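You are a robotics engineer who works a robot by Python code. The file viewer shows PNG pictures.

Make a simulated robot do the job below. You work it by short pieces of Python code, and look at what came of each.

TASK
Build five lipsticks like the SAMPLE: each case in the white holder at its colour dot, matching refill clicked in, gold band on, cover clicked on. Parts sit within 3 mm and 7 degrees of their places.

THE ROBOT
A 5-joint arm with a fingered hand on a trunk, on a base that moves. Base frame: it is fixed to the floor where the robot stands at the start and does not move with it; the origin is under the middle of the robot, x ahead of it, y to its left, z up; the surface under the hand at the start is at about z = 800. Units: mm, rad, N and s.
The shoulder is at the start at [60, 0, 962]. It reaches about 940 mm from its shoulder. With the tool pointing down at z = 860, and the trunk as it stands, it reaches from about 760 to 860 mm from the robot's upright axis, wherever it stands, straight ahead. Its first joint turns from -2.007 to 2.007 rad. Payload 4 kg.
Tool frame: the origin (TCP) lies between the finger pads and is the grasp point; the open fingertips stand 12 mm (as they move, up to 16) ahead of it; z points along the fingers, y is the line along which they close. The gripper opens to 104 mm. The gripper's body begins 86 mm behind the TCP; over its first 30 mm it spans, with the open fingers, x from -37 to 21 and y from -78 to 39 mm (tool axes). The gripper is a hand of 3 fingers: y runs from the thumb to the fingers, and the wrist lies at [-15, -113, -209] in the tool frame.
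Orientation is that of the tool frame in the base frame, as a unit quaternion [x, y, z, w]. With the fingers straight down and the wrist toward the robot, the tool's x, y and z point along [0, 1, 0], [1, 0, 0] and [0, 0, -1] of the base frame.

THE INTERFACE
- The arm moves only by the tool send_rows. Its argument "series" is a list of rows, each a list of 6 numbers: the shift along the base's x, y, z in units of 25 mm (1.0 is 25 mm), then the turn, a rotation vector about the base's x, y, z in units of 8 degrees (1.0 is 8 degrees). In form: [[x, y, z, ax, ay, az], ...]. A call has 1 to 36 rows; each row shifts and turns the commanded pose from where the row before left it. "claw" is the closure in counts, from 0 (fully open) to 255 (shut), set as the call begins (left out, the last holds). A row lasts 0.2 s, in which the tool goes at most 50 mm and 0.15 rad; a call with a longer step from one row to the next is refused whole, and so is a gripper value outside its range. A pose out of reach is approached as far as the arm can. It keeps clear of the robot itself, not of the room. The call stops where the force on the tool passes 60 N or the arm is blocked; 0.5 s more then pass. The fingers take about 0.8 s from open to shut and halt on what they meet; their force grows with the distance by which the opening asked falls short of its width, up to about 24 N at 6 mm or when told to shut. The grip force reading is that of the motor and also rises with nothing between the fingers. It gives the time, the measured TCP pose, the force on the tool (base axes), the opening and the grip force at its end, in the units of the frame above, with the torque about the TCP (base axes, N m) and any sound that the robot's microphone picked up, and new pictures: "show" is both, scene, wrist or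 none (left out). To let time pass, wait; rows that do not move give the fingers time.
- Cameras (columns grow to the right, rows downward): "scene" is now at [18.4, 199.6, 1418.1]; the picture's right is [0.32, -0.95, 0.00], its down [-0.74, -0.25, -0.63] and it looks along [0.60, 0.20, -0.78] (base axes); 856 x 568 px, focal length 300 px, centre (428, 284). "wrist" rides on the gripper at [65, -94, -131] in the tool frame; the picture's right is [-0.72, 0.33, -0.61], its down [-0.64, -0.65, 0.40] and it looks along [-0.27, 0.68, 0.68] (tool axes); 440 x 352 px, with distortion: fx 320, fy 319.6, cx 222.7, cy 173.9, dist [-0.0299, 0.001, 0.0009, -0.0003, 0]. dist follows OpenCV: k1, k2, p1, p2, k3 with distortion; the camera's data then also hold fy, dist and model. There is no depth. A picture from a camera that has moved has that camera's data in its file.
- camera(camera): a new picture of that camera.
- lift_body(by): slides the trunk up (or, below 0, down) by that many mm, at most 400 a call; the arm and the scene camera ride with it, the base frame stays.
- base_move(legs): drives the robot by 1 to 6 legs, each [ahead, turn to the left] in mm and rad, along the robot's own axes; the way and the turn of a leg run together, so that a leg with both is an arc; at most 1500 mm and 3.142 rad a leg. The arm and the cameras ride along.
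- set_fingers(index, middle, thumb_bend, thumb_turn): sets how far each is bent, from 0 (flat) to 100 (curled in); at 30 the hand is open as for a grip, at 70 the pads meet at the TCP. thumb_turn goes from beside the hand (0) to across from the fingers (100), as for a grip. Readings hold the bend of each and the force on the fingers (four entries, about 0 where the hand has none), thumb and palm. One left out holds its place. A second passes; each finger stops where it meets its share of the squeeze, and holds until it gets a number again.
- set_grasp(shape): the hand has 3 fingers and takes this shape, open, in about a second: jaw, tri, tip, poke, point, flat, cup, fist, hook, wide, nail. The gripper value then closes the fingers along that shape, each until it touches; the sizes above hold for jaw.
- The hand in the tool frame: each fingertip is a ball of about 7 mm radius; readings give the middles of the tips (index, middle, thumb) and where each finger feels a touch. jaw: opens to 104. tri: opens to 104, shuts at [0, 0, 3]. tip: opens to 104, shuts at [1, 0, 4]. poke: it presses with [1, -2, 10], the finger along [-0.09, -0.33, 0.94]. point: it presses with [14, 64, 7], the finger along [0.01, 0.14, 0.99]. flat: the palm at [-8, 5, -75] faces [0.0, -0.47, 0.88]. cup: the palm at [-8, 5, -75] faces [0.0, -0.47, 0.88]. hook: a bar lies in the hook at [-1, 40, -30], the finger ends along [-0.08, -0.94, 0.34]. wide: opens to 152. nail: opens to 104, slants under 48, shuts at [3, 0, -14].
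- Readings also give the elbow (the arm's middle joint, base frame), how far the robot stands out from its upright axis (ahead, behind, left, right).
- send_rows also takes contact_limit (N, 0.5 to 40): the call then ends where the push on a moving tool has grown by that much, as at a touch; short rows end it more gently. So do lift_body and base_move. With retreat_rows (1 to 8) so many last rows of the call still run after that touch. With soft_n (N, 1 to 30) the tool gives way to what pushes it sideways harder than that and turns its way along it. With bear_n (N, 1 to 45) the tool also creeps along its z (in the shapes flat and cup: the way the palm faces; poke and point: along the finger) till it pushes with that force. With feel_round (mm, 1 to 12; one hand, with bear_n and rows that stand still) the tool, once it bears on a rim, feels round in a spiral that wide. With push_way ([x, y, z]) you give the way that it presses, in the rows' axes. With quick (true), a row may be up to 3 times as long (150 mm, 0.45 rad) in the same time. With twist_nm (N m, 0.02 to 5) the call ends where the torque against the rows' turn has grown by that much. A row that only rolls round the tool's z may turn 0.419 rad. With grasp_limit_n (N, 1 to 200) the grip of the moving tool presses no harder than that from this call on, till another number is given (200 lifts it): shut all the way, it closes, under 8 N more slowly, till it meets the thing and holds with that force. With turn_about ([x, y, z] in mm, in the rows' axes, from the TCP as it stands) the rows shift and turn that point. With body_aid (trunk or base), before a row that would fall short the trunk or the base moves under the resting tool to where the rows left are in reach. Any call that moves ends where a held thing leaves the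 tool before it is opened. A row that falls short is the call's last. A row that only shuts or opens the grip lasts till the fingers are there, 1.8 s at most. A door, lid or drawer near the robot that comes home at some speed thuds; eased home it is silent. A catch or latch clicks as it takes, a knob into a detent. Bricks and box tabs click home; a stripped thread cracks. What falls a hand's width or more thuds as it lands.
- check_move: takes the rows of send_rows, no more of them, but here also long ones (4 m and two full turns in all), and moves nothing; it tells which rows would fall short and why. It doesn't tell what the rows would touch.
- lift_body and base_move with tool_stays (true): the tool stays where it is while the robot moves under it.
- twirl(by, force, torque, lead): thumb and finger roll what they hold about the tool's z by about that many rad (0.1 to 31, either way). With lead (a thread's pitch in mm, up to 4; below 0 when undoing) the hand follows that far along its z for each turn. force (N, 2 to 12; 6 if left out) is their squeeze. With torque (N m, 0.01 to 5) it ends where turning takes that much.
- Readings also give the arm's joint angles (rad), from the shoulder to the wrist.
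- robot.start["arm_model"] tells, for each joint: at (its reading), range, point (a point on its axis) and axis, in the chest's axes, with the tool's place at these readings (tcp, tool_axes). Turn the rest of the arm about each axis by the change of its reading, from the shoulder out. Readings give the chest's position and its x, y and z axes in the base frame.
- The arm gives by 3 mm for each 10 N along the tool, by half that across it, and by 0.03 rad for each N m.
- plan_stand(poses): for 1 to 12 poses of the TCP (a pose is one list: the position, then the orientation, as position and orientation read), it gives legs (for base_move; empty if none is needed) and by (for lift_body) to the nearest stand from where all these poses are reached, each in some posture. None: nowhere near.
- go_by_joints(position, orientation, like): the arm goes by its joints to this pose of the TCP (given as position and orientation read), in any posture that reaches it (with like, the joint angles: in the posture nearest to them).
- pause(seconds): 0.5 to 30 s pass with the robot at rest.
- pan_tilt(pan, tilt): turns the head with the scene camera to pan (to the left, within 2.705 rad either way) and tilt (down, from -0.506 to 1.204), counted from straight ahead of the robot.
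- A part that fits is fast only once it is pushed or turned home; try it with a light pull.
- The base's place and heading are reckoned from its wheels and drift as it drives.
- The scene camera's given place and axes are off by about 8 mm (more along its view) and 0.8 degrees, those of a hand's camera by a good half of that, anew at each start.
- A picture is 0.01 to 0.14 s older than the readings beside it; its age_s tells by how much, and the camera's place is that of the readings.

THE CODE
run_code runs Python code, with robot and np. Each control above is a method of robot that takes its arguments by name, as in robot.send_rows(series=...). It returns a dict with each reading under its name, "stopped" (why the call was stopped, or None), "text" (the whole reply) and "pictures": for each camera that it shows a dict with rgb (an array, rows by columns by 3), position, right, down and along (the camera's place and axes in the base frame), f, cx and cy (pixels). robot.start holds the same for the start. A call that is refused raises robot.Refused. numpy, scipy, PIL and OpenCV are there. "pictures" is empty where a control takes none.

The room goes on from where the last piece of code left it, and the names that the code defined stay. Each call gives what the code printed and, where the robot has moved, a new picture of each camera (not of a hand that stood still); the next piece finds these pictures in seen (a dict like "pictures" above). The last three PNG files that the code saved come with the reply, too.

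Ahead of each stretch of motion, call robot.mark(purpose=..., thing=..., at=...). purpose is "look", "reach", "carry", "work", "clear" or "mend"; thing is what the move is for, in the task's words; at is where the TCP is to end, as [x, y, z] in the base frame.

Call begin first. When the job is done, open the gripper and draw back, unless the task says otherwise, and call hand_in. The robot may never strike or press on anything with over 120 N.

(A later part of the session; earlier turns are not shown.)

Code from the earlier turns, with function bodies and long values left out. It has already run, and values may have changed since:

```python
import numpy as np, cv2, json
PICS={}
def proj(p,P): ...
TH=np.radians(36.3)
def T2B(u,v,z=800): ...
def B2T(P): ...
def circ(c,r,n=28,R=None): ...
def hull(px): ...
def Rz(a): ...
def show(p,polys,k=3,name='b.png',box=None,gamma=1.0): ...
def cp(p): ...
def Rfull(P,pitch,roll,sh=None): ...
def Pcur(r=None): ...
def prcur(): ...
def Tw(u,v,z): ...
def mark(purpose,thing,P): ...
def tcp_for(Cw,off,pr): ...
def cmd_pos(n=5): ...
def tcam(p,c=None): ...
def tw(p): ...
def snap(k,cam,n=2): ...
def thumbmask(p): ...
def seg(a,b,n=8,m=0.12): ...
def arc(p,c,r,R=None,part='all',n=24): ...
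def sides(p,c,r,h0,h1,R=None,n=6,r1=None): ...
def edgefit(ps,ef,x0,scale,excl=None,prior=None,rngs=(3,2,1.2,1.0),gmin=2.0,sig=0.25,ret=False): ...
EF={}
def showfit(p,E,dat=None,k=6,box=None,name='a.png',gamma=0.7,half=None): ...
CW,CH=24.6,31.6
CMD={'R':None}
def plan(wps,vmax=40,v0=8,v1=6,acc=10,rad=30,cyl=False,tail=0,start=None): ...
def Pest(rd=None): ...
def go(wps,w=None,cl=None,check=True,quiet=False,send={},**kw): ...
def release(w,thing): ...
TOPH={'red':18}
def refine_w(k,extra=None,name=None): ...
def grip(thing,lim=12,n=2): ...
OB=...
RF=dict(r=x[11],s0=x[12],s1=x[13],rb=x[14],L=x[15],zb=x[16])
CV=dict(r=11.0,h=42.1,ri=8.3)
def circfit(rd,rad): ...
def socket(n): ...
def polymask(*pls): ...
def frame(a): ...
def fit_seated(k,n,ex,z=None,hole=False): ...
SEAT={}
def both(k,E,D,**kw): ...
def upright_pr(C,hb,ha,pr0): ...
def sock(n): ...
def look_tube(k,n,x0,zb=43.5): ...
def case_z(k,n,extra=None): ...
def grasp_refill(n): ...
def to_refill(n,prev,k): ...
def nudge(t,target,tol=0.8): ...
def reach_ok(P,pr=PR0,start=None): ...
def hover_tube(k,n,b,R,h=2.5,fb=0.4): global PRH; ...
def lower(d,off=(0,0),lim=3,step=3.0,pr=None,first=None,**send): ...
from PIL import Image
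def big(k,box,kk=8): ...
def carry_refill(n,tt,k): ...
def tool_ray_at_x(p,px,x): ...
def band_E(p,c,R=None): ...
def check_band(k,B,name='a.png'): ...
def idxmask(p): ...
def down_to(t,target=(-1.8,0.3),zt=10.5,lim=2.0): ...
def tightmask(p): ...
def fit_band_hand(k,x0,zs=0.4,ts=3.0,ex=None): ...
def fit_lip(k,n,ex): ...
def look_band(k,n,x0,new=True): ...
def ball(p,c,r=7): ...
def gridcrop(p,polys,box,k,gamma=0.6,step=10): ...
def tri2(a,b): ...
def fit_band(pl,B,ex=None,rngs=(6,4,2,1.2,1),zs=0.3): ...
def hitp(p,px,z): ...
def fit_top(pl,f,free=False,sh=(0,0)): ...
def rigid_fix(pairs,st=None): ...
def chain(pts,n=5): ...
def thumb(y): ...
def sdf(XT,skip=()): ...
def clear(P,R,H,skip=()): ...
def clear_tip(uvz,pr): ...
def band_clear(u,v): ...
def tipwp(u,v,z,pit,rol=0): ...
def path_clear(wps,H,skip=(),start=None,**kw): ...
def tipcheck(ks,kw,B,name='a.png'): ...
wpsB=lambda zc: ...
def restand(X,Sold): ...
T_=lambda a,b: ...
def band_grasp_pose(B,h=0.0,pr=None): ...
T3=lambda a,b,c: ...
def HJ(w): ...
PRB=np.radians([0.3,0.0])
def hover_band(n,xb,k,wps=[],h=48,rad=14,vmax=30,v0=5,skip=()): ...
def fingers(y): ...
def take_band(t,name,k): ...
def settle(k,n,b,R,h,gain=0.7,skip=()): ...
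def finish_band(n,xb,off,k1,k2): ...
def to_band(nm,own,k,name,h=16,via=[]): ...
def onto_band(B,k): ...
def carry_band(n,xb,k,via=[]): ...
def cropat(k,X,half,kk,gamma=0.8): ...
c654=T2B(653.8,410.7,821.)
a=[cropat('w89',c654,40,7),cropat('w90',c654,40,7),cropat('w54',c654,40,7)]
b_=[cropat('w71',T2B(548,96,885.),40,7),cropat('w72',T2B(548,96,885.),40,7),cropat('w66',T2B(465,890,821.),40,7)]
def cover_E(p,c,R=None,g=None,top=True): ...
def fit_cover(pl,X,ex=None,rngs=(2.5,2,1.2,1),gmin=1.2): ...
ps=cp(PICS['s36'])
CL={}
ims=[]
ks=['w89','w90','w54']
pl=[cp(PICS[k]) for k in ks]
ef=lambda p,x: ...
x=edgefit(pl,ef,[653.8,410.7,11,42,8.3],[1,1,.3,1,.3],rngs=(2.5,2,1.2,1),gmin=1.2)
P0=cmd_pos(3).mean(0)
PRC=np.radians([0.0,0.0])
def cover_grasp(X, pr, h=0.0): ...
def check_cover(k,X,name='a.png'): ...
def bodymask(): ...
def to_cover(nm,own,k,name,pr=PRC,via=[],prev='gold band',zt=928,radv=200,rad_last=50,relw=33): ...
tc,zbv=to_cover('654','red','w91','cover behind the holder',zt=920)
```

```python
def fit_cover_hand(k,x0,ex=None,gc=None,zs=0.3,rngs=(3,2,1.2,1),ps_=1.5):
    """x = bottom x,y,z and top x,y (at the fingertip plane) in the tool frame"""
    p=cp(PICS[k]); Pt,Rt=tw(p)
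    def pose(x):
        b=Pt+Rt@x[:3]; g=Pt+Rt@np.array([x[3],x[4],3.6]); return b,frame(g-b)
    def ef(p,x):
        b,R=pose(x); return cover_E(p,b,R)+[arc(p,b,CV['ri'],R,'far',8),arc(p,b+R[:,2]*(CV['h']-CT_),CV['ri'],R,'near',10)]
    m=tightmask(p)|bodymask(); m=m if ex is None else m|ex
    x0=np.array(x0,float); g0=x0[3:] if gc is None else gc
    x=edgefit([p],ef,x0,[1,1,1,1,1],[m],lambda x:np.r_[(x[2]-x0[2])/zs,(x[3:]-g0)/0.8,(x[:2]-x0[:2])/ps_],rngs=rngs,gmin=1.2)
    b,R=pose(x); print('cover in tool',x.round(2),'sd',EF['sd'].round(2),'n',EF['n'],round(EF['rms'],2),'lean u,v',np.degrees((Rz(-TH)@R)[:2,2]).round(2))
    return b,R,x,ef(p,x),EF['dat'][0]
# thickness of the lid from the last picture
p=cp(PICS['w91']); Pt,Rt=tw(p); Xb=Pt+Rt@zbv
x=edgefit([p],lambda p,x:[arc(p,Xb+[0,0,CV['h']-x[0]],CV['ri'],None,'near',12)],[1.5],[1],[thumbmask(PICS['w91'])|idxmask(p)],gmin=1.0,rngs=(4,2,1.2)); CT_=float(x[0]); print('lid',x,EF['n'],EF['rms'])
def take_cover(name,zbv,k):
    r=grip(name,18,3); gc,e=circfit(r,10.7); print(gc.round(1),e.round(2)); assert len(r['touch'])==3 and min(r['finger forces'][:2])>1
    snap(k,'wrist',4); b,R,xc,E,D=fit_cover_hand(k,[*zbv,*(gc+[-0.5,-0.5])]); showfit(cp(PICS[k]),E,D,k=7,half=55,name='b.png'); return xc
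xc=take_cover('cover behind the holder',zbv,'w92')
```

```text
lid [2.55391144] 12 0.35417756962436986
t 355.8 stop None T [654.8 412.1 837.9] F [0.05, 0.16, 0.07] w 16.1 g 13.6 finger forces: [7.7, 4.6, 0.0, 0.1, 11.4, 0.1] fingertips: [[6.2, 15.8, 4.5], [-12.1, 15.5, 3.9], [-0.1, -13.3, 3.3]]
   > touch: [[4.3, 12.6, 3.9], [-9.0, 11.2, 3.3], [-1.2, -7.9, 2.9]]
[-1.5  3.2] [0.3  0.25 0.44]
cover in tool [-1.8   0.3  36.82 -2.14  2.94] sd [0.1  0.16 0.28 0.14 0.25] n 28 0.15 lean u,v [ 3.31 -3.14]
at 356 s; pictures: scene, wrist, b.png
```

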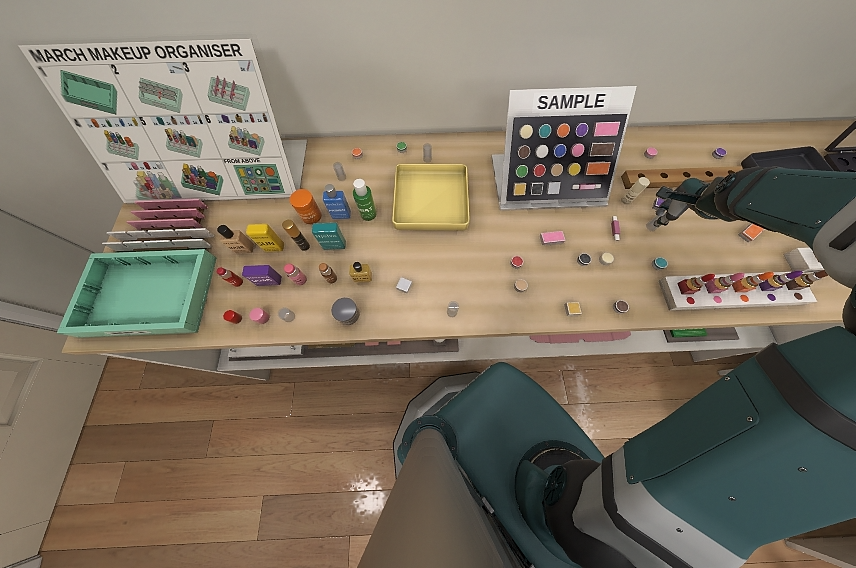

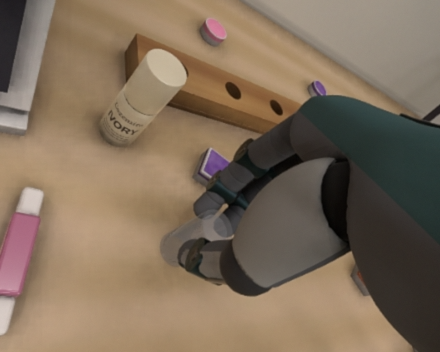

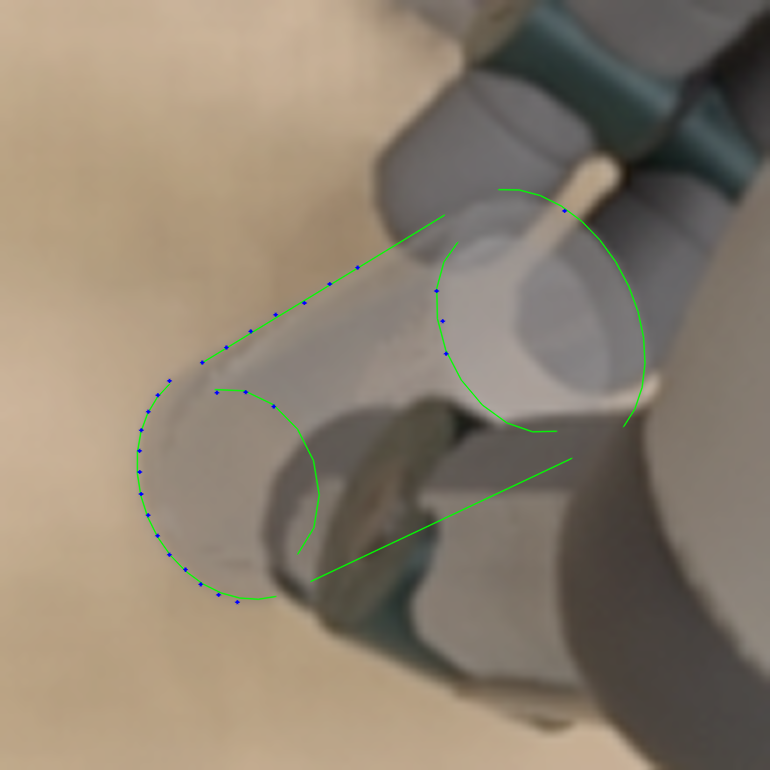

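```python
def covermask(p,b,R): return cv2.dilate(polymask(hull(proj(p,np.vstack([circ(b,CV['r']),circ(b+R[:,2]*CV['h'],CV['r'])])))).astype(np.uint8),np.ones((3,3),np.uint8))>0
def fit_lip2(k,n,ex):
    p=cp(PICS[k]); s=sock(n)
    mt=cv2.dilate(polymask(hull(proj(p,np.vstack([circ(s,12.1),circ(s+[0,0,9],12.1)])))).astype(np.uint8)|polymask(hull(proj(p,np.vstack([circ(s,8),circ(s+[0,0,46],7)])))).astype(np.uint8),np.ones((3,3),np.uint8))>0
    xs,E2,D2=fit_seated(k,n,ex|mt)
    c0=np.array([xs[0],xs[1],xs[3]+28.3])
    def ef(p,x):
        c=T2B(*x); a=np.array([0,0,1.]); g=RF
        return [arc(p,c,g['rb'],None,'near',8),arc(p,c+a*g['s0'],g['r'],None,'near',10),arc(p,c+a*g['s1'],g['r'],None,'near',10)]+sides(p,c,g['r'],-15,-1,None,6)
    x=edgefit([p],ef,c0,[1,1,1],[tightmask(p)],lambda x:np.r_[(x[:2]-c0[:2])/0.6,(x[2]-c0[2])/0.3],rngs=(3,2,1.2,1))
    print('tube top - case',(x-xs[[0,1,3]]).round(2),'n',EF['n'],round(EF['rms'],2))
    return x,xs,[E2,ef(p,x)],[D2,EF['dat'][0]]
def look_cover(k,n,x0,new=True,refit=True,**kw):
    if new: snap(k,'wrist',6); refine_w(k,HELDC)
    p=cp(PICS[k]); gc,_=circfit(PICS[k]['rd'],10.7); print('touch centre',gc.round(1))
    b,R,xc,E1,D1=fit_cover_hand(k,x0,gc=0.5*(gc+[-0.5,-0.7])+0.5*np.array(x0[3:]),**kw)
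    if not refit:
        Pt,Rt=tw(PICS[k]); xc=np.array(x0); b=Pt+Rt@xc[:3]; R=frame(Pt+Rt@np.array([*xc[3:],3.6])-b)
    xt,xs,E,D=fit_lip2(k,n,tightmask(p)|covermask(p,b,R)); SEAT[n]=np.r_[(xt[:2]+xs[:2])/2,xs[2:]]
    showfit(p,sum([E1]+E,[]),tuple(np.concatenate([d[i] for d in [D1]+D]) for i in range(3)),k=8,half=62)
    off=B2T(b)-SEAT[n][[0,1,3]]; print('cover bottom - axis, above case',off.round(2)); return b,R,xc,off
pt=tcam(PICS['w92']); HELDC=hull(proj(pt,np.vstack([circ(np.array([-2,1,38.]),15),circ(np.array([-2,1,-6.]),15)])))
def carry_cover(n,xc,k,via=[],zt=946,rad0=50,gain=0.8,first=None):
    ha=np.array([xc[3]-xc[0],xc[4]-xc[1],3.6-xc[2]]); ha/=np.linalg.norm(ha); pr0=prcur()
    pr=upright_pr(sock(n),xc[:3],ha,pr0); pr=pr0+gain*(pr-pr0); print('pr',np.degrees(pr).round(1))
    G=tcp_for(sock(n)+[0,0,9],xc[:3],pr); print('at the bottom',clear(G,Rfull(G,*pr)[0],HJ(34),skip=('L_'+n,)))
    P0=cmd_pos(3).mean(0); Gh=tcp_for(sock(n)+[0,0,51],xc[:3],pr)
    mark('carry','cover',G)
    w=[(np.r_[P0[:2],zt] if first is None else first,None)]+[(v,pr) for v in via]+[(np.r_[Gh[:2],zt],pr),(Gh,pr)]; rad=[rad0]+[150]*len(via)+[16]
    H=np.vstack([HJ(20),chain([(xc[0],xc[1],27,12.5),(xc[0],xc[1],3,11)])])
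    c=path_clear(w,H,rad=rad,skip=('L_'+n,)); print(c); assert c[0]>7
    r=go(w,rad=rad,v0=5,acc=7,vmax=44,v1=2); print(r['finger forces'])
    return look_cover(k,n,xc)
OB.pop('cover654'); xc[3:]=[-2.0,2.4]
b,R,xc,off=carry_cover('purple',xc,'w93')
```

```text
pr [ 2.9 -0.4]
at the bottom (np.float64(17.6), 'L_orange', [0.0, -31.0, -14.0])
(np.float64(32.9), 'L_orange', [-2.0, 0.0, 27.0], [520.0, 268.0, 946.0])
t 359.2 stop None T [491.2 240.5 926.8] F [0.0, -0.1, -0.3] w 14.8 g 18.5
   > touch: [[3.7, 11.8, 4.4], [-8.5, 10.9, 2.2], [-0.7, -8.2, 2.9]]
   rows 15 err uvz [-1.5  1.8 -0. ] pr [ 2.73 -0.33] yaw -57.55
[11.2, 6.1, 0.0, 0.0, 15.8, 0.0]
dp [ 0.86 -1.96 -1.36 -0.05 -0.02 -0.05] n 72 med 0.11
touch centre [-1.7  2.5]
cover in tool [-3.08  0.33 36.71 -3.05  2.46] sd [0.12 0.15 0.27 0.14 0.23] n 27 0.11 lean u,v [ 0.74 -0.6 ]
purple case off pocket [-0.29  0.24] yaw -0.3 z 838.94 n 15 0.1
tube top - case [ 0.18  0.12 28.32] n 39 0.2
cover bottom - axis, above case [-2.75 -0.36 49.79]
at 359 s; pictures: scene, wrist, a.png
```

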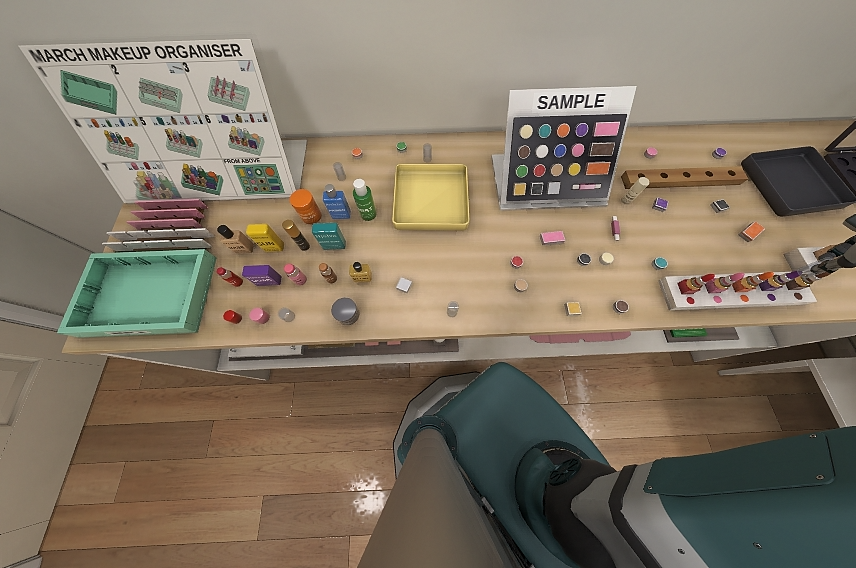

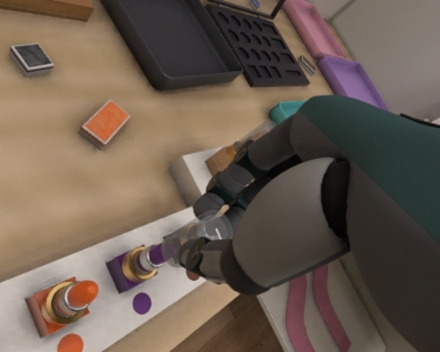

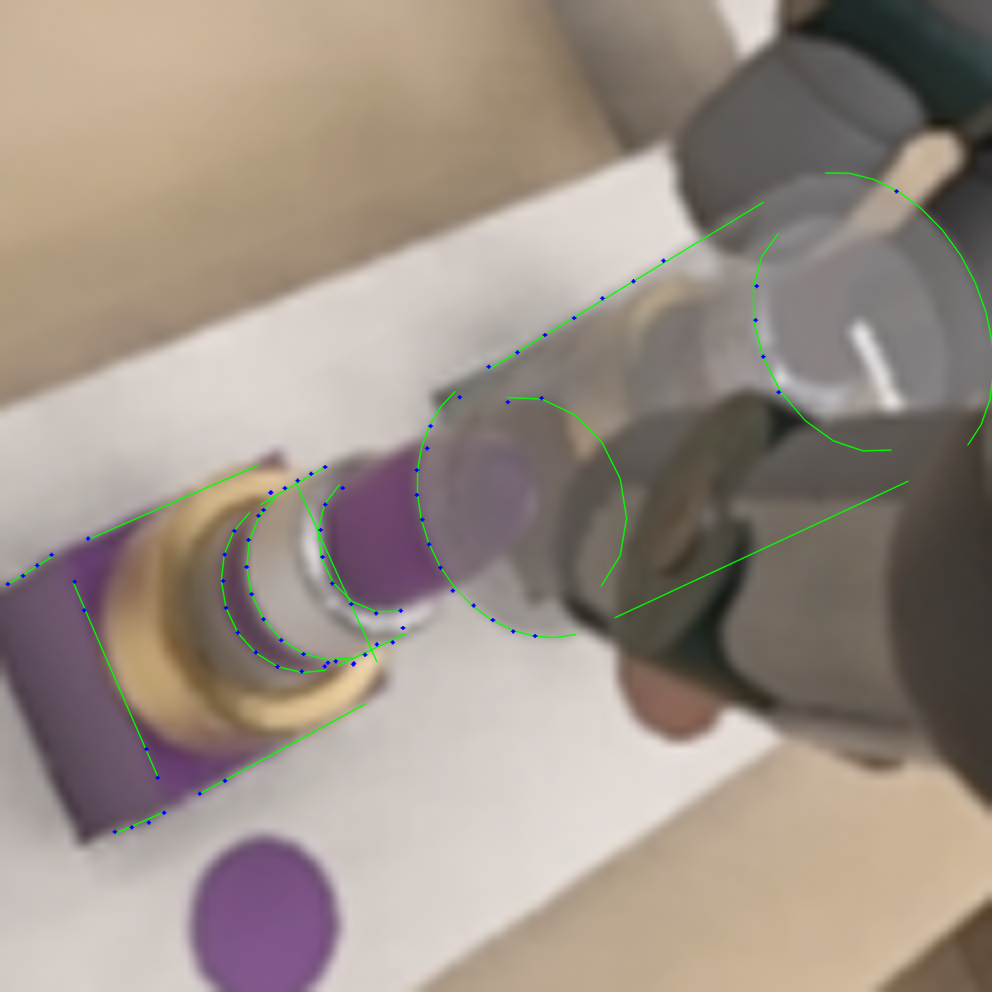

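```python
e=B2T(Pest()-CMD['P'])[:2]; print(e)
dz=lower(off[2]-31,off[:2]-0.4*e,lim=2.5,step=4,first=3)
b,R,xc,off=look_cover('w94','purple',xc,ps_=0.6)
```

```text
[-1.46078503  1.77682799]
t 361.1 stop None T [494.7 239.6 909.2] F [0.2, 0.0, 0.0] w 14.7 g 18.2
   > touch: [[5.1, 11.7, 3.4], [-7.9, 11.9, 2.9], [-0.4, -8.4, 2.6]]
   rows 8 err uvz [-0.1 -0.1  1. ] pr [ 2.98 -0.33] yaw -57.45
went down 19.2 fingers [9.9, 5.7, 0.0, 0.0, 15.3, 0.0]
dp [ 0.73 -1.3  -0.66 -0.03 -0.02  0.  ] n 60 med 0.08
touch centre [-1.5  2.8]
cover in tool [-2.97  0.92 36.77 -2.19  2.22] sd [0.1  0.16 0.27 0.13 0.22] n 28 0.16 lean u,v [0.96 1.52]
purple case off pocket [-0.25  0.31] yaw -0.3 z 838.94 n 16 0.1
tube top - case [ 0.22  0.1  28.31] n 34 0.13
cover bottom - axis, above case [ 1.49 -1.29 32.88]
at 361 s; pictures: scene, wrist, a.png
```

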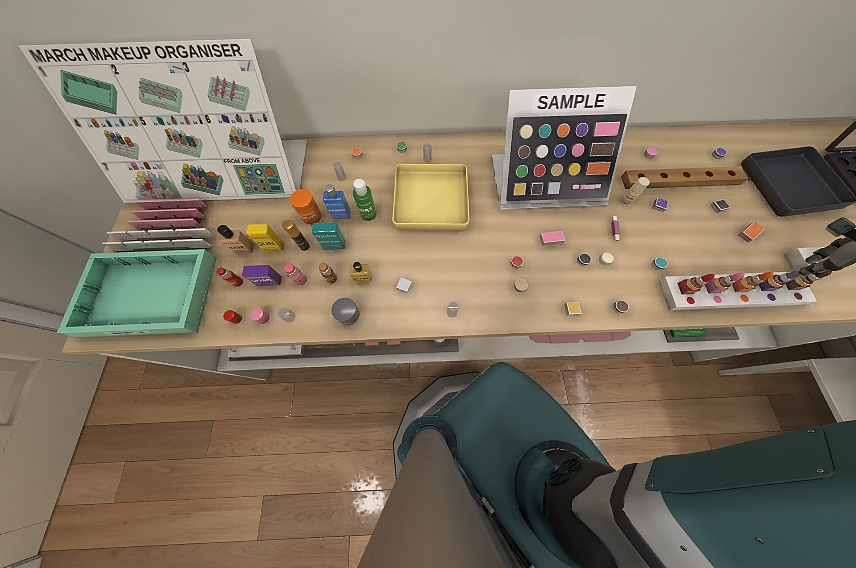

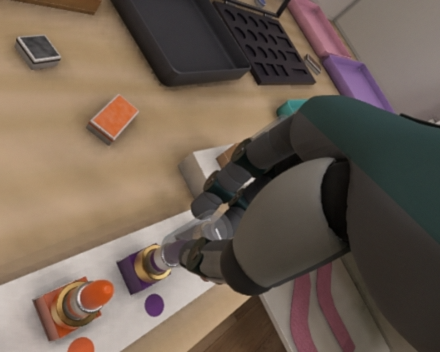

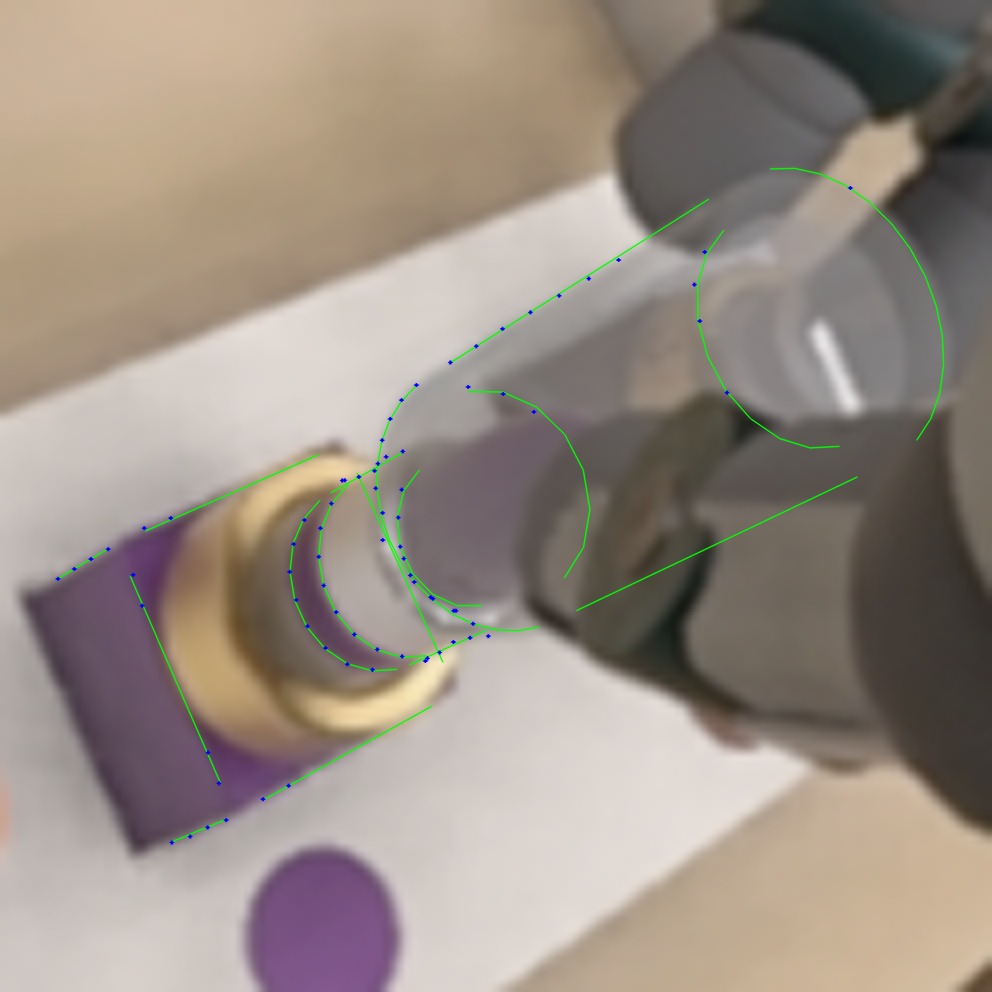

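```python
mark('work','cover',Pcur()-[0,0,24])
dz=lower(off[2]-6.5,np.array([1.2,-1.0]),lim=6,step=3.2,first=2.0)
snap('w95','wrist',6); refine_w('w95',HELDC); p=cp(PICS['w95']); Pt,Rt=tw(PICS['w95']); print('bottom above case (if no slip)',(B2T(Pt+Rt@xc[:3])-SEAT['purple'][[0,1,3]]).round(2))
show(p,[],k=8,box=(130,185,260,300),name='a.png',gamma=0.7);
```

```text
t 363.7 stop stopped in row 10: the force on the tool changed by as much as was asked; the commanded pose now lies on the row's line, as far along as the tool got T [493.7 240.  886.7] F [-0.6, -0.4, 0.7] w 16.3 g 18.0
   > touch: [[5.0, 11.2, 2.9], [-8.7, 11.1, 2.8], [-0.7, -9.8, 3.4]]
   > heard: snap
   > stopped in row 10: the force on the tool changed by as much as was asked; the commanded pose now lies on the row's line, as far along as the tool got
   rows 10 err uvz [ 0.3 -0.5  5.2] pr [ 2.92 -0.42] yaw -57.45
went down 21.8 fingers [11.9, 7.9, 0.0, 0.0, 16.8, 0.0]
dp [ 1.01 -1.41 -1.28 -0.01 -0.02 -0.02] n 64 med 0.11
bottom above case (if no slip) [ 0.56 -0.88  9.5 ]
at 364 s; pictures: scene, wrist, a.png
```

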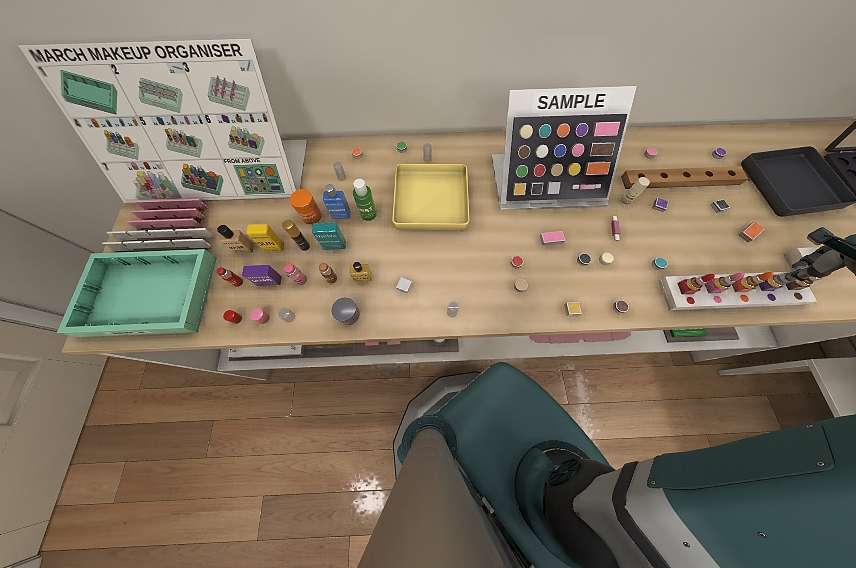

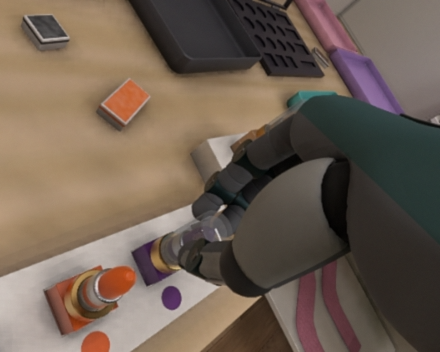

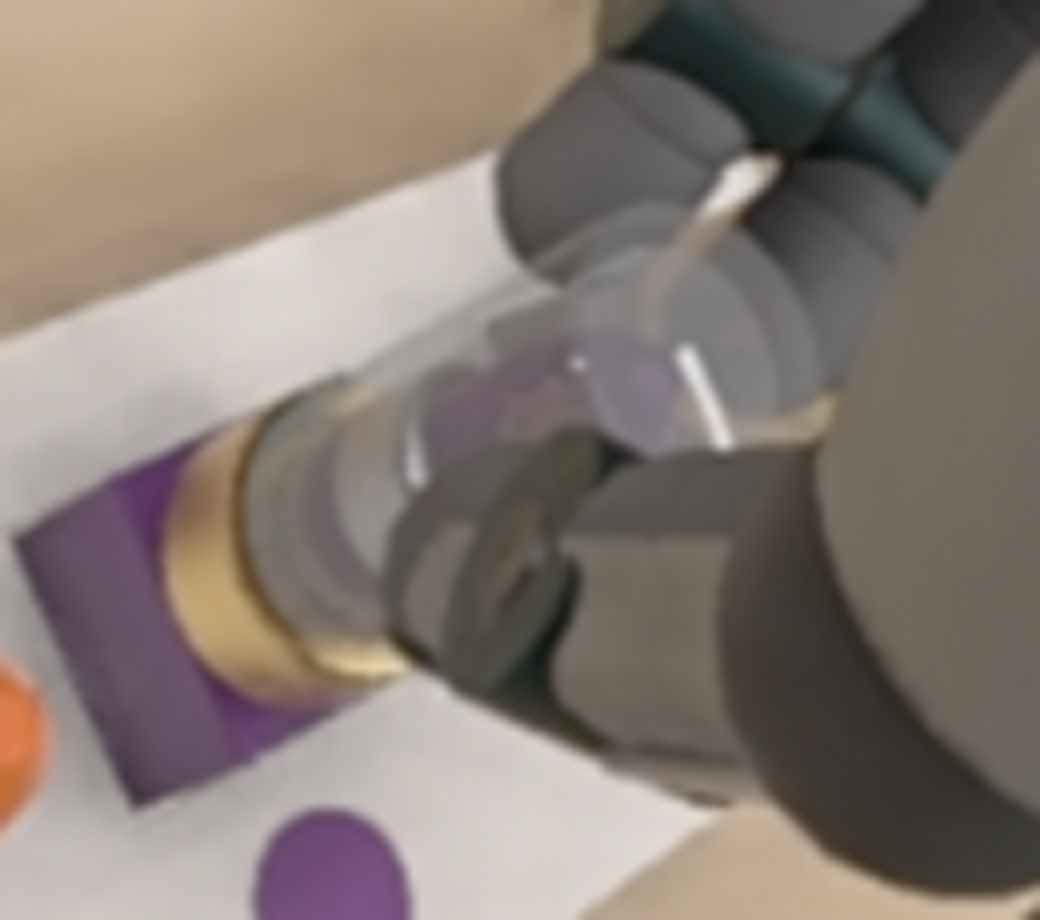

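```python
def case_height(k,n):
    p=cp(PICS[k]); s=SEAT[n]; Pt,Rt=tw(PICS[k])
    def ef(p,x):
        c=T2B(x[0],x[1],x[3]); R=Rz(TH+np.radians(x[2])); sq=np.array([[1,1,0],[-1,1,0],[-1,-1,0],[1,-1,0]])*CW/2; Tp=c+sq@R.T; E=[]
        for i in range(4):
            E.append(seg(Tp[i],Tp[(i+1)%4],8))
            if vis[i] or vis[i-1]: E.append(seg(Tp[i],Tp[i]-[0,0,13],4))
        return E+[arc(p,c,12.1,None,'near',14)]
    d=B2T(p['position'])-s[[0,1,3]]; vis=[d[1]>13,d[0]<-13,d[1]<-13,d[0]>13]
    return p,ef
def pull_check(n,k0,k):
    P0=cmd_pos(4).mean(0); mark('work','cover',P0+[0,0,4])
    r=go([(P0+[0,0,4.0],None)],v0=2,v1=2,vmax=2,send=dict(contact_limit=5))
    snap(k,'wrist',4); refine_w(k,HELDC)
    print('hand rose',(tw(PICS[k])[0]-tw(PICS[k0])[0])[2].round(1))
    c=proj(cp(PICS[k0]),sock(n)[None])[0].astype(int); bx=(c[0]-40,c[1]-40,c[0]+50,c[1]+40)
    Image.fromarray(np.hstack([show(cp(PICS[q]),[proj(cp(PICS[q]),circ(sock(n),12.1))],k=8,box=bx,name=None,gamma=0.7) for q in (k0,k)])).save('a.png')
    mark('work','cover',P0)
    dz=lower(6.5,lim=4,step=2,first=2)
pull_check('purple','w95','w96')
```

```text
t 364.6 stop None T [492.8 239.8 890.4] F [-0.2, 0.0, 0.0] w 16.2 g 18.1
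   > touch: [[4.6, 10.2, 3.4], [-7.8, 10.7, 2.8], [0.3, -9.4, 2.5]]
   rows 3 err uvz [ 0.  -1.2  0.2] pr [ 2.92 -0.44] yaw -57.45
dp [-0.01 -1.07 -1.55 -0.02  0.    0.01] n 58 med 0.13
hand rose 3.4
t 366.3 stop stopped in row 4: the force on the tool changed by as much as was asked; the commanded pose now lies on the row's line, as far along as the tool got T [493.7 240.2 886.4] F [0.2, 0.0, 1.3] w 16.0 g 18.2
   > touch: [[4.6, 11.3, 2.7], [-8.5, 10.5, 3.2], [0.3, -8.8, 3.2]]
   > stopped in row 4: the force on the tool changed by as much as was asked; the commanded pose now lies on the row's line, as far along as the tool got
   rows 4 err uvz [ 1.  -0.6  3. ] pr [ 2.92 -0.39] yaw -57.45
went down 3.9 fingers [11.5, 6.6, 0.0, 0.0, 15.8, 0.0]
at 366 s; pictures: scene, wrist, a.png
```

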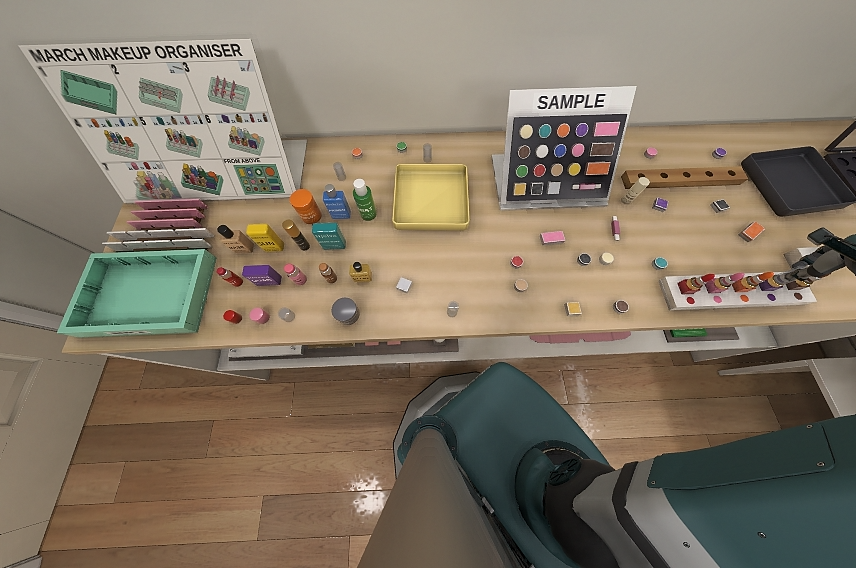

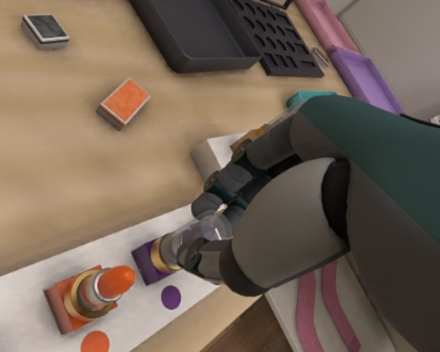

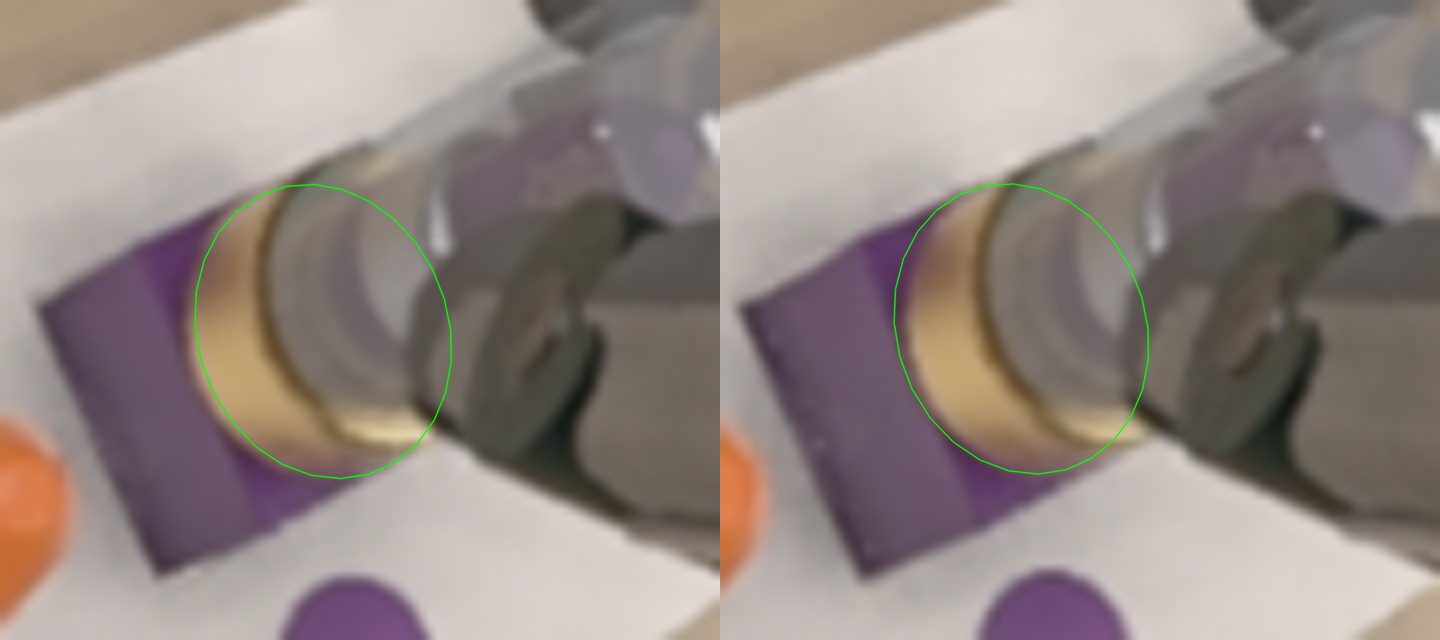

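```python
def covered(n):
    s=SEAT[n]; OB['L_'+n]=[(s[0],s[1],17,39.5),(s[0],s[1],12.2,49),(s[0],s[1],11.2,92)]; TOPH[n]=71
covered('purple')
def cover_grasp(X,pr,h=0.): return tcp_for(X+[0,0,CV['h']-9+h],[-1.8,1.3,3.8],pr)
tc,zbv=to_cover('885','purple','w97','cover behind the yellow tray',via=[Tw(600,800,925)],prev='cover',zt=925,radv=220,rad_last=55,relw=35)
```

```text
at the cover (np.float64(6.5), 'tray', [0.0, -27.0, 0.0])
(np.float64(6.5), 'tray', [0.0, -27.0, 0.0], [878.0, 928.0, 837.0]) (np.float64(6.9), 'cover885', [6.0, 26.0, 4.0], [878.0, 928.0, 837.0])
t 367.4 stop None T [493.7 240.3 886.1] F [0.24, -0.22, 0.88] w 35.3 g 0.1 finger forces: [0.1, 0.0, 0.1, 0.1, 0.0, 0.0]
t 373.3 stop None T [878.2 927.6 837.8] F [-0.1, 0.2, 0.3] w 37.5 g 0.1
   rows 28 err uvz [ 0.1 -0.8  0.3] pr [-0.11 -0.17] yaw 12.97
cover [ 0.87 -0.55  0.13] n 36 0.21 grip point in tool [-2.1   2.3   3.72] bottom [-2.06  2.36 37.42]
at 373 s; pictures: scene, wrist, a.png
```

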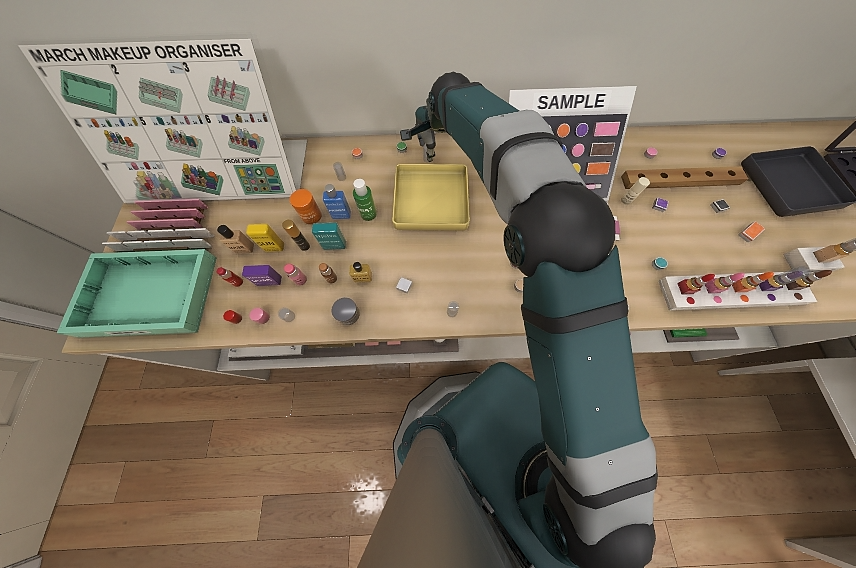

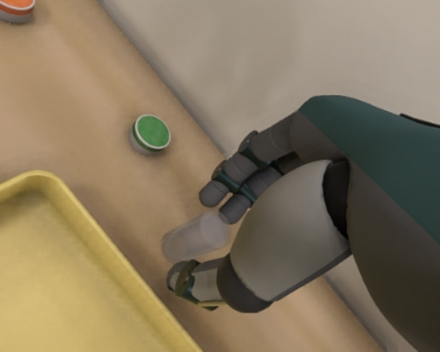

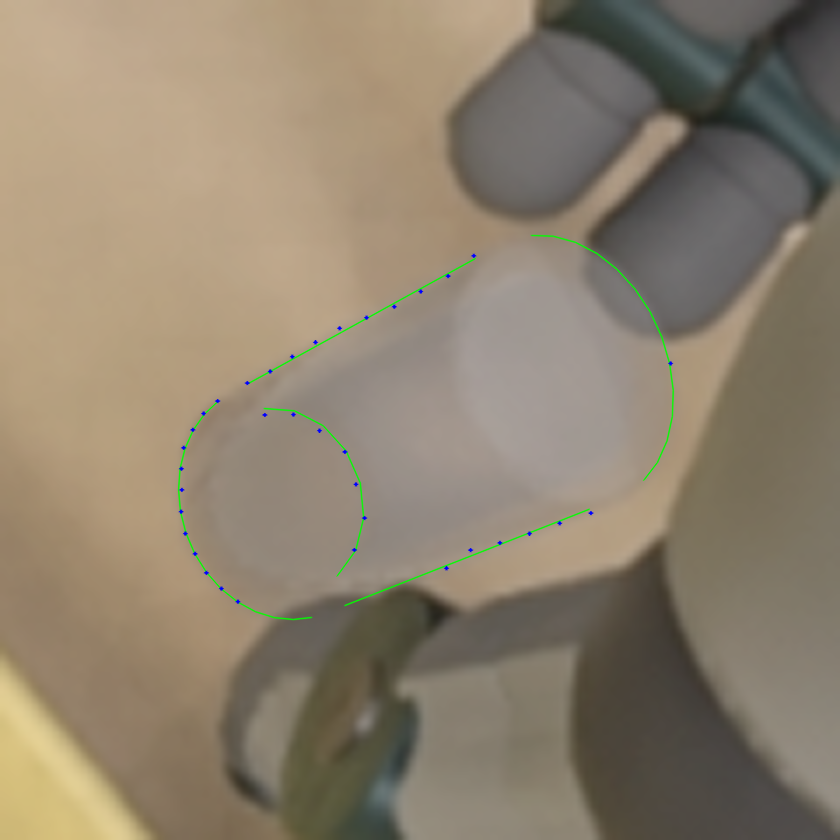

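```python
xc=take_cover('cover behind the yellow tray',zbv,'w98')
```

```text
t 375.1 stop None T [878.2 927.6 837.8] F [0.02, -0.09, 0.14] w 15.6 g 12.4 finger forces: [6.6, 4.9, 0.0, 0.1, 10.9, 0.0] fingertips: [[6.3, 15.3, 4.1], [-11.8, 12.8, 3.3], [0.8, -15.2, 3.0]]
   > touch: [[4.4, 10.8, 4.2], [-8.3, 8.5, 3.8], [-0.4, -8.9, 2.7]]
[-0.4  1.5] [-0.23 -0.14 -0.3 ]
cover in tool [-2.3   1.68 37.35 -1.09  1.52] sd [0.1  0.17 0.28 0.12 0.22] n 29 0.13 lean u,v [-0.66  2.03]
at 375 s; pictures: scene, wrist, b.png
```

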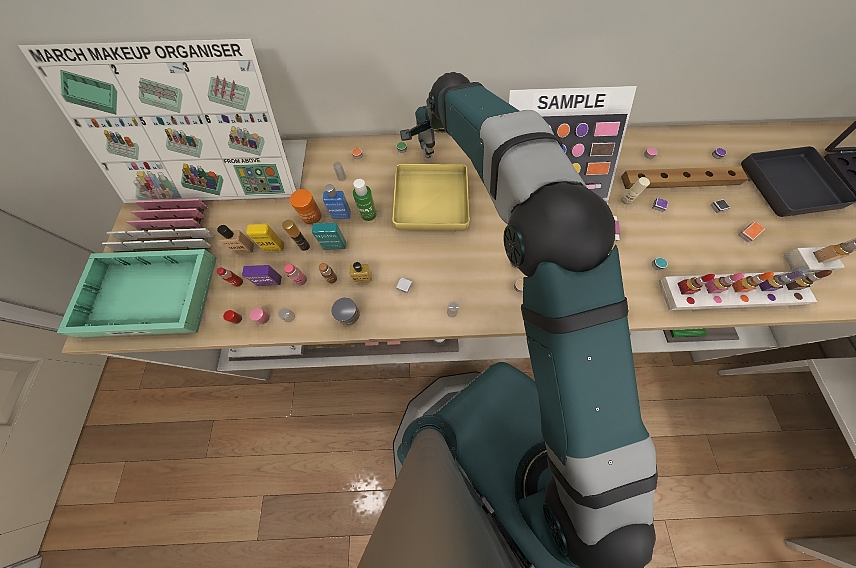

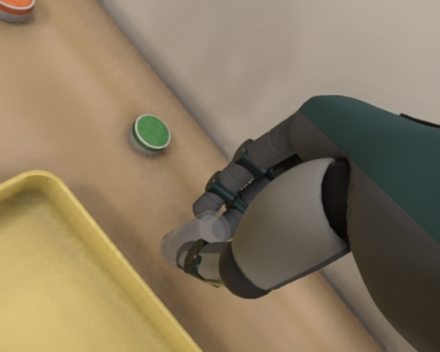

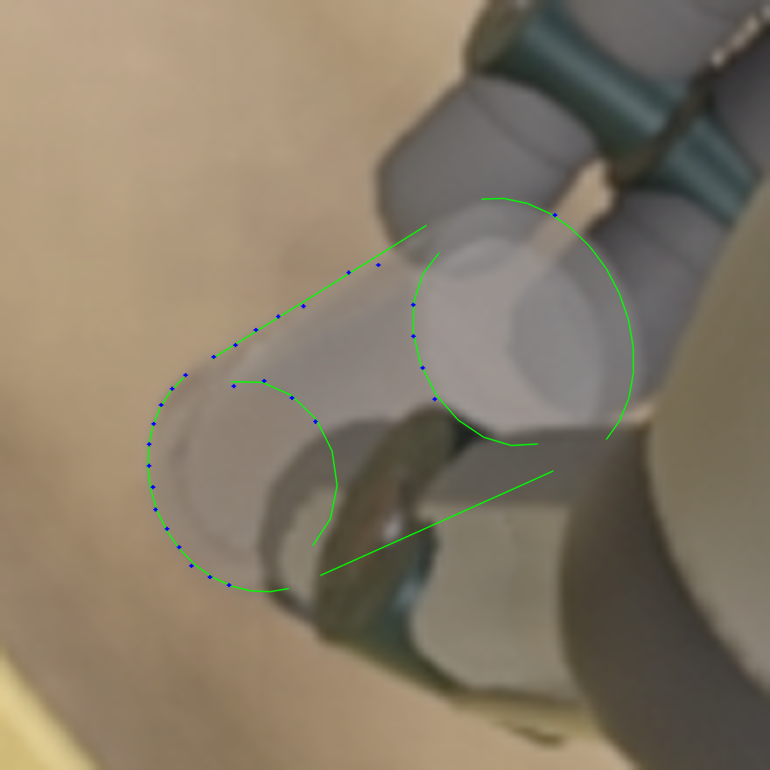

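```python
OB.pop('cover885')
b,R,xc,off=carry_cover('orange',xc,'w99',via=[Tw(600,810,946)],gain=0.4,rad0=55)
```

```text
pr [-0.2  1.3]
at the bottom (np.float64(7.2), 'L_purple', [-11.0, 31.0, -10.0])
(np.float64(15.3), 'tray', [0.0, -18.0, 0.0], [878.0, 929.0, 841.0])
t 380.9 stop None T [492.8 292.2 925.5] F [-0.2, -0.5, -0.1] w 16.0 g 12.4
   > touch: [[4.0, 11.2, 2.2], [-7.6, 10.4, 3.4], [-0.9, -9.9, 2.6]]
   rows 27 err uvz [ 0.7 -0.9 -2. ] pr [-0.09  1.18] yaw -56.06
[6.8, 5.4, 0.0, 0.1, 10.4, 0.1]
dp [ 0.8  -1.39 -0.87 -0.04 -0.02 -0.02] n 67 med 0.1
touch centre [-1.2  1.4]
cover in tool [-1.61  1.35 37.24 -2.07  1.81] sd [0.1  0.16 0.27 0.14 0.21] n 29 0.12 lean u,v [-0.72 -1.45]
orange case off pocket [-0.61 -0.17] yaw -1.0 z 838.88 n 19 0.15
tube top - case [ 0.17  0.1  28.39] n 39 0.13
cover bottom - axis, above case [ 1.2  -2.28 48.61]
at 381 s; pictures: scene, wrist, a.png
```

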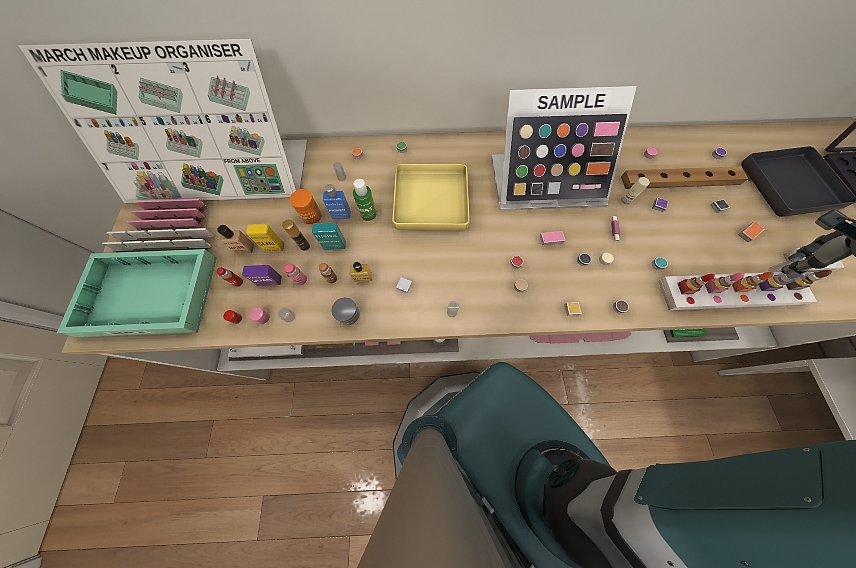

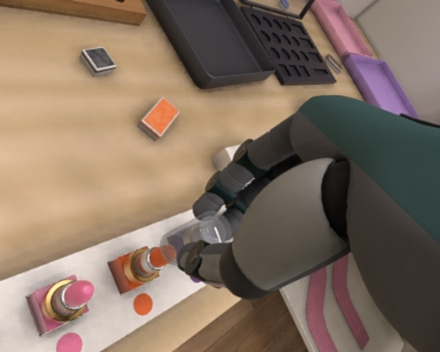

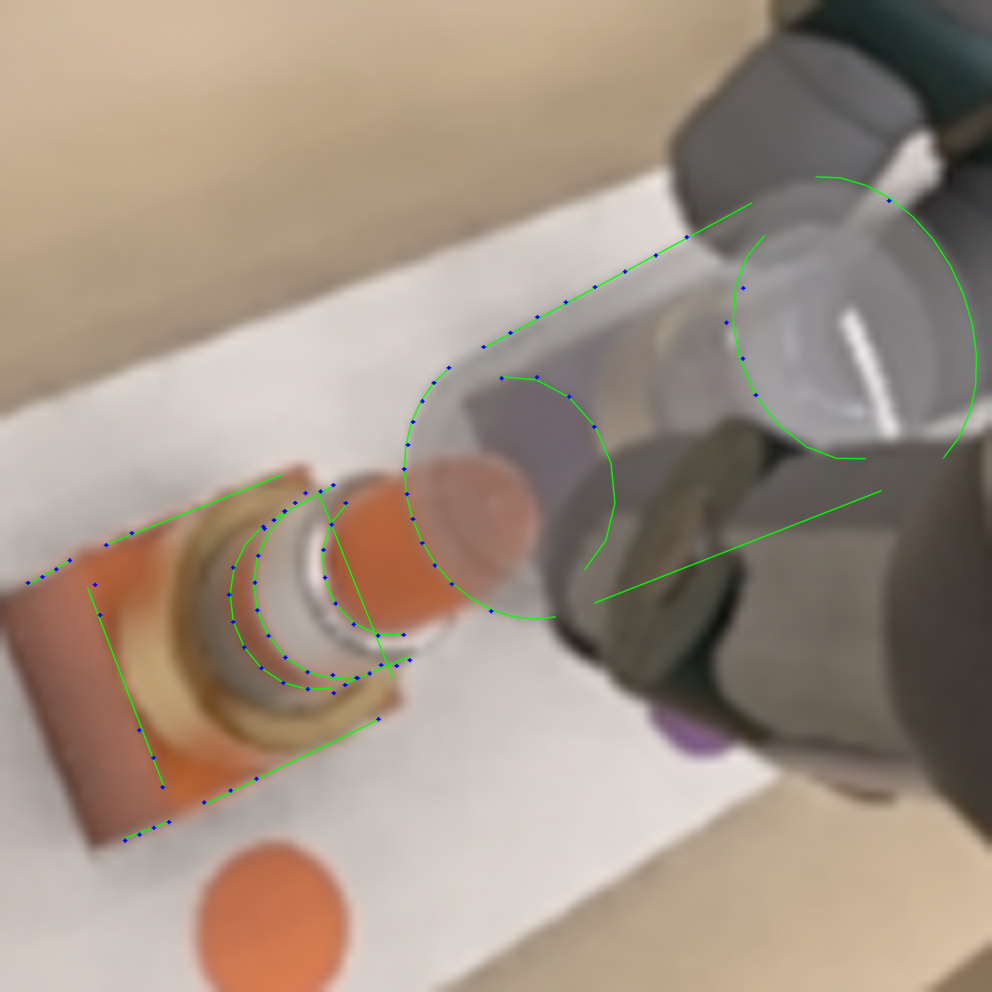

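```python
def cover_stage(n,xc,off,k):
    e=B2T(Pest()-CMD['P'])
    dz=lower(off[2]-31.3-0.8*e[2],off[:2]-0.8*e[:2],lim=2.5,step=4,first=3)
    b,R,x2,o2=look_cover(k,n,xc,ps_=0.6)
    Pt,Rt=tw(PICS[k]); o1=B2T(Pt+Rt@xc[:3])-SEAT[n][[0,1,3]]; print('with earlier in-hand pose',o1.round(2))
    return (x2+xc)/2,(o1+o2)/2
xc,off=cover_stage('orange',xc,off,'w100')
```

```text
t 382.9 stop None T [491.7 294.3 909.2] F [0.4, 0.4, 1.0] w 16.0 g 12.7
   > touch: [[3.7, 10.0, 3.3], [-7.4, 9.8, 4.1], [0.4, -10.3, 2.5]]
   rows 8 err uvz [ 0.2 -0.1  0.6] pr [-0.09  1.11] yaw -56.06
went down 18.8 fingers [6.9, 5.4, 0.1, 0.0, 10.4, 0.1]
dp [ 0.52 -1.05 -1.28 -0.03 -0.01  0.01] n 63 med 0.11
touch centre [-1.6  0.5]
cover in tool [-1.55  1.56 37.01 -2.28  1.68] sd [0.1  0.16 0.27 0.14 0.21] n 27 0.13 lean u,v [-1.4  -1.32]
orange case off pocket [-0.53 -0.11] yaw -0.8 z 838.93 n 17 0.15
tube top - case [ 0.03  0.07 28.31] n 34 0.1
cover bottom - axis, above case [ 0.71  0.43 31.83]
with earlier in-hand pose [ 0.55  0.57 31.59]
at 383 s; pictures: scene, wrist, a.png
```

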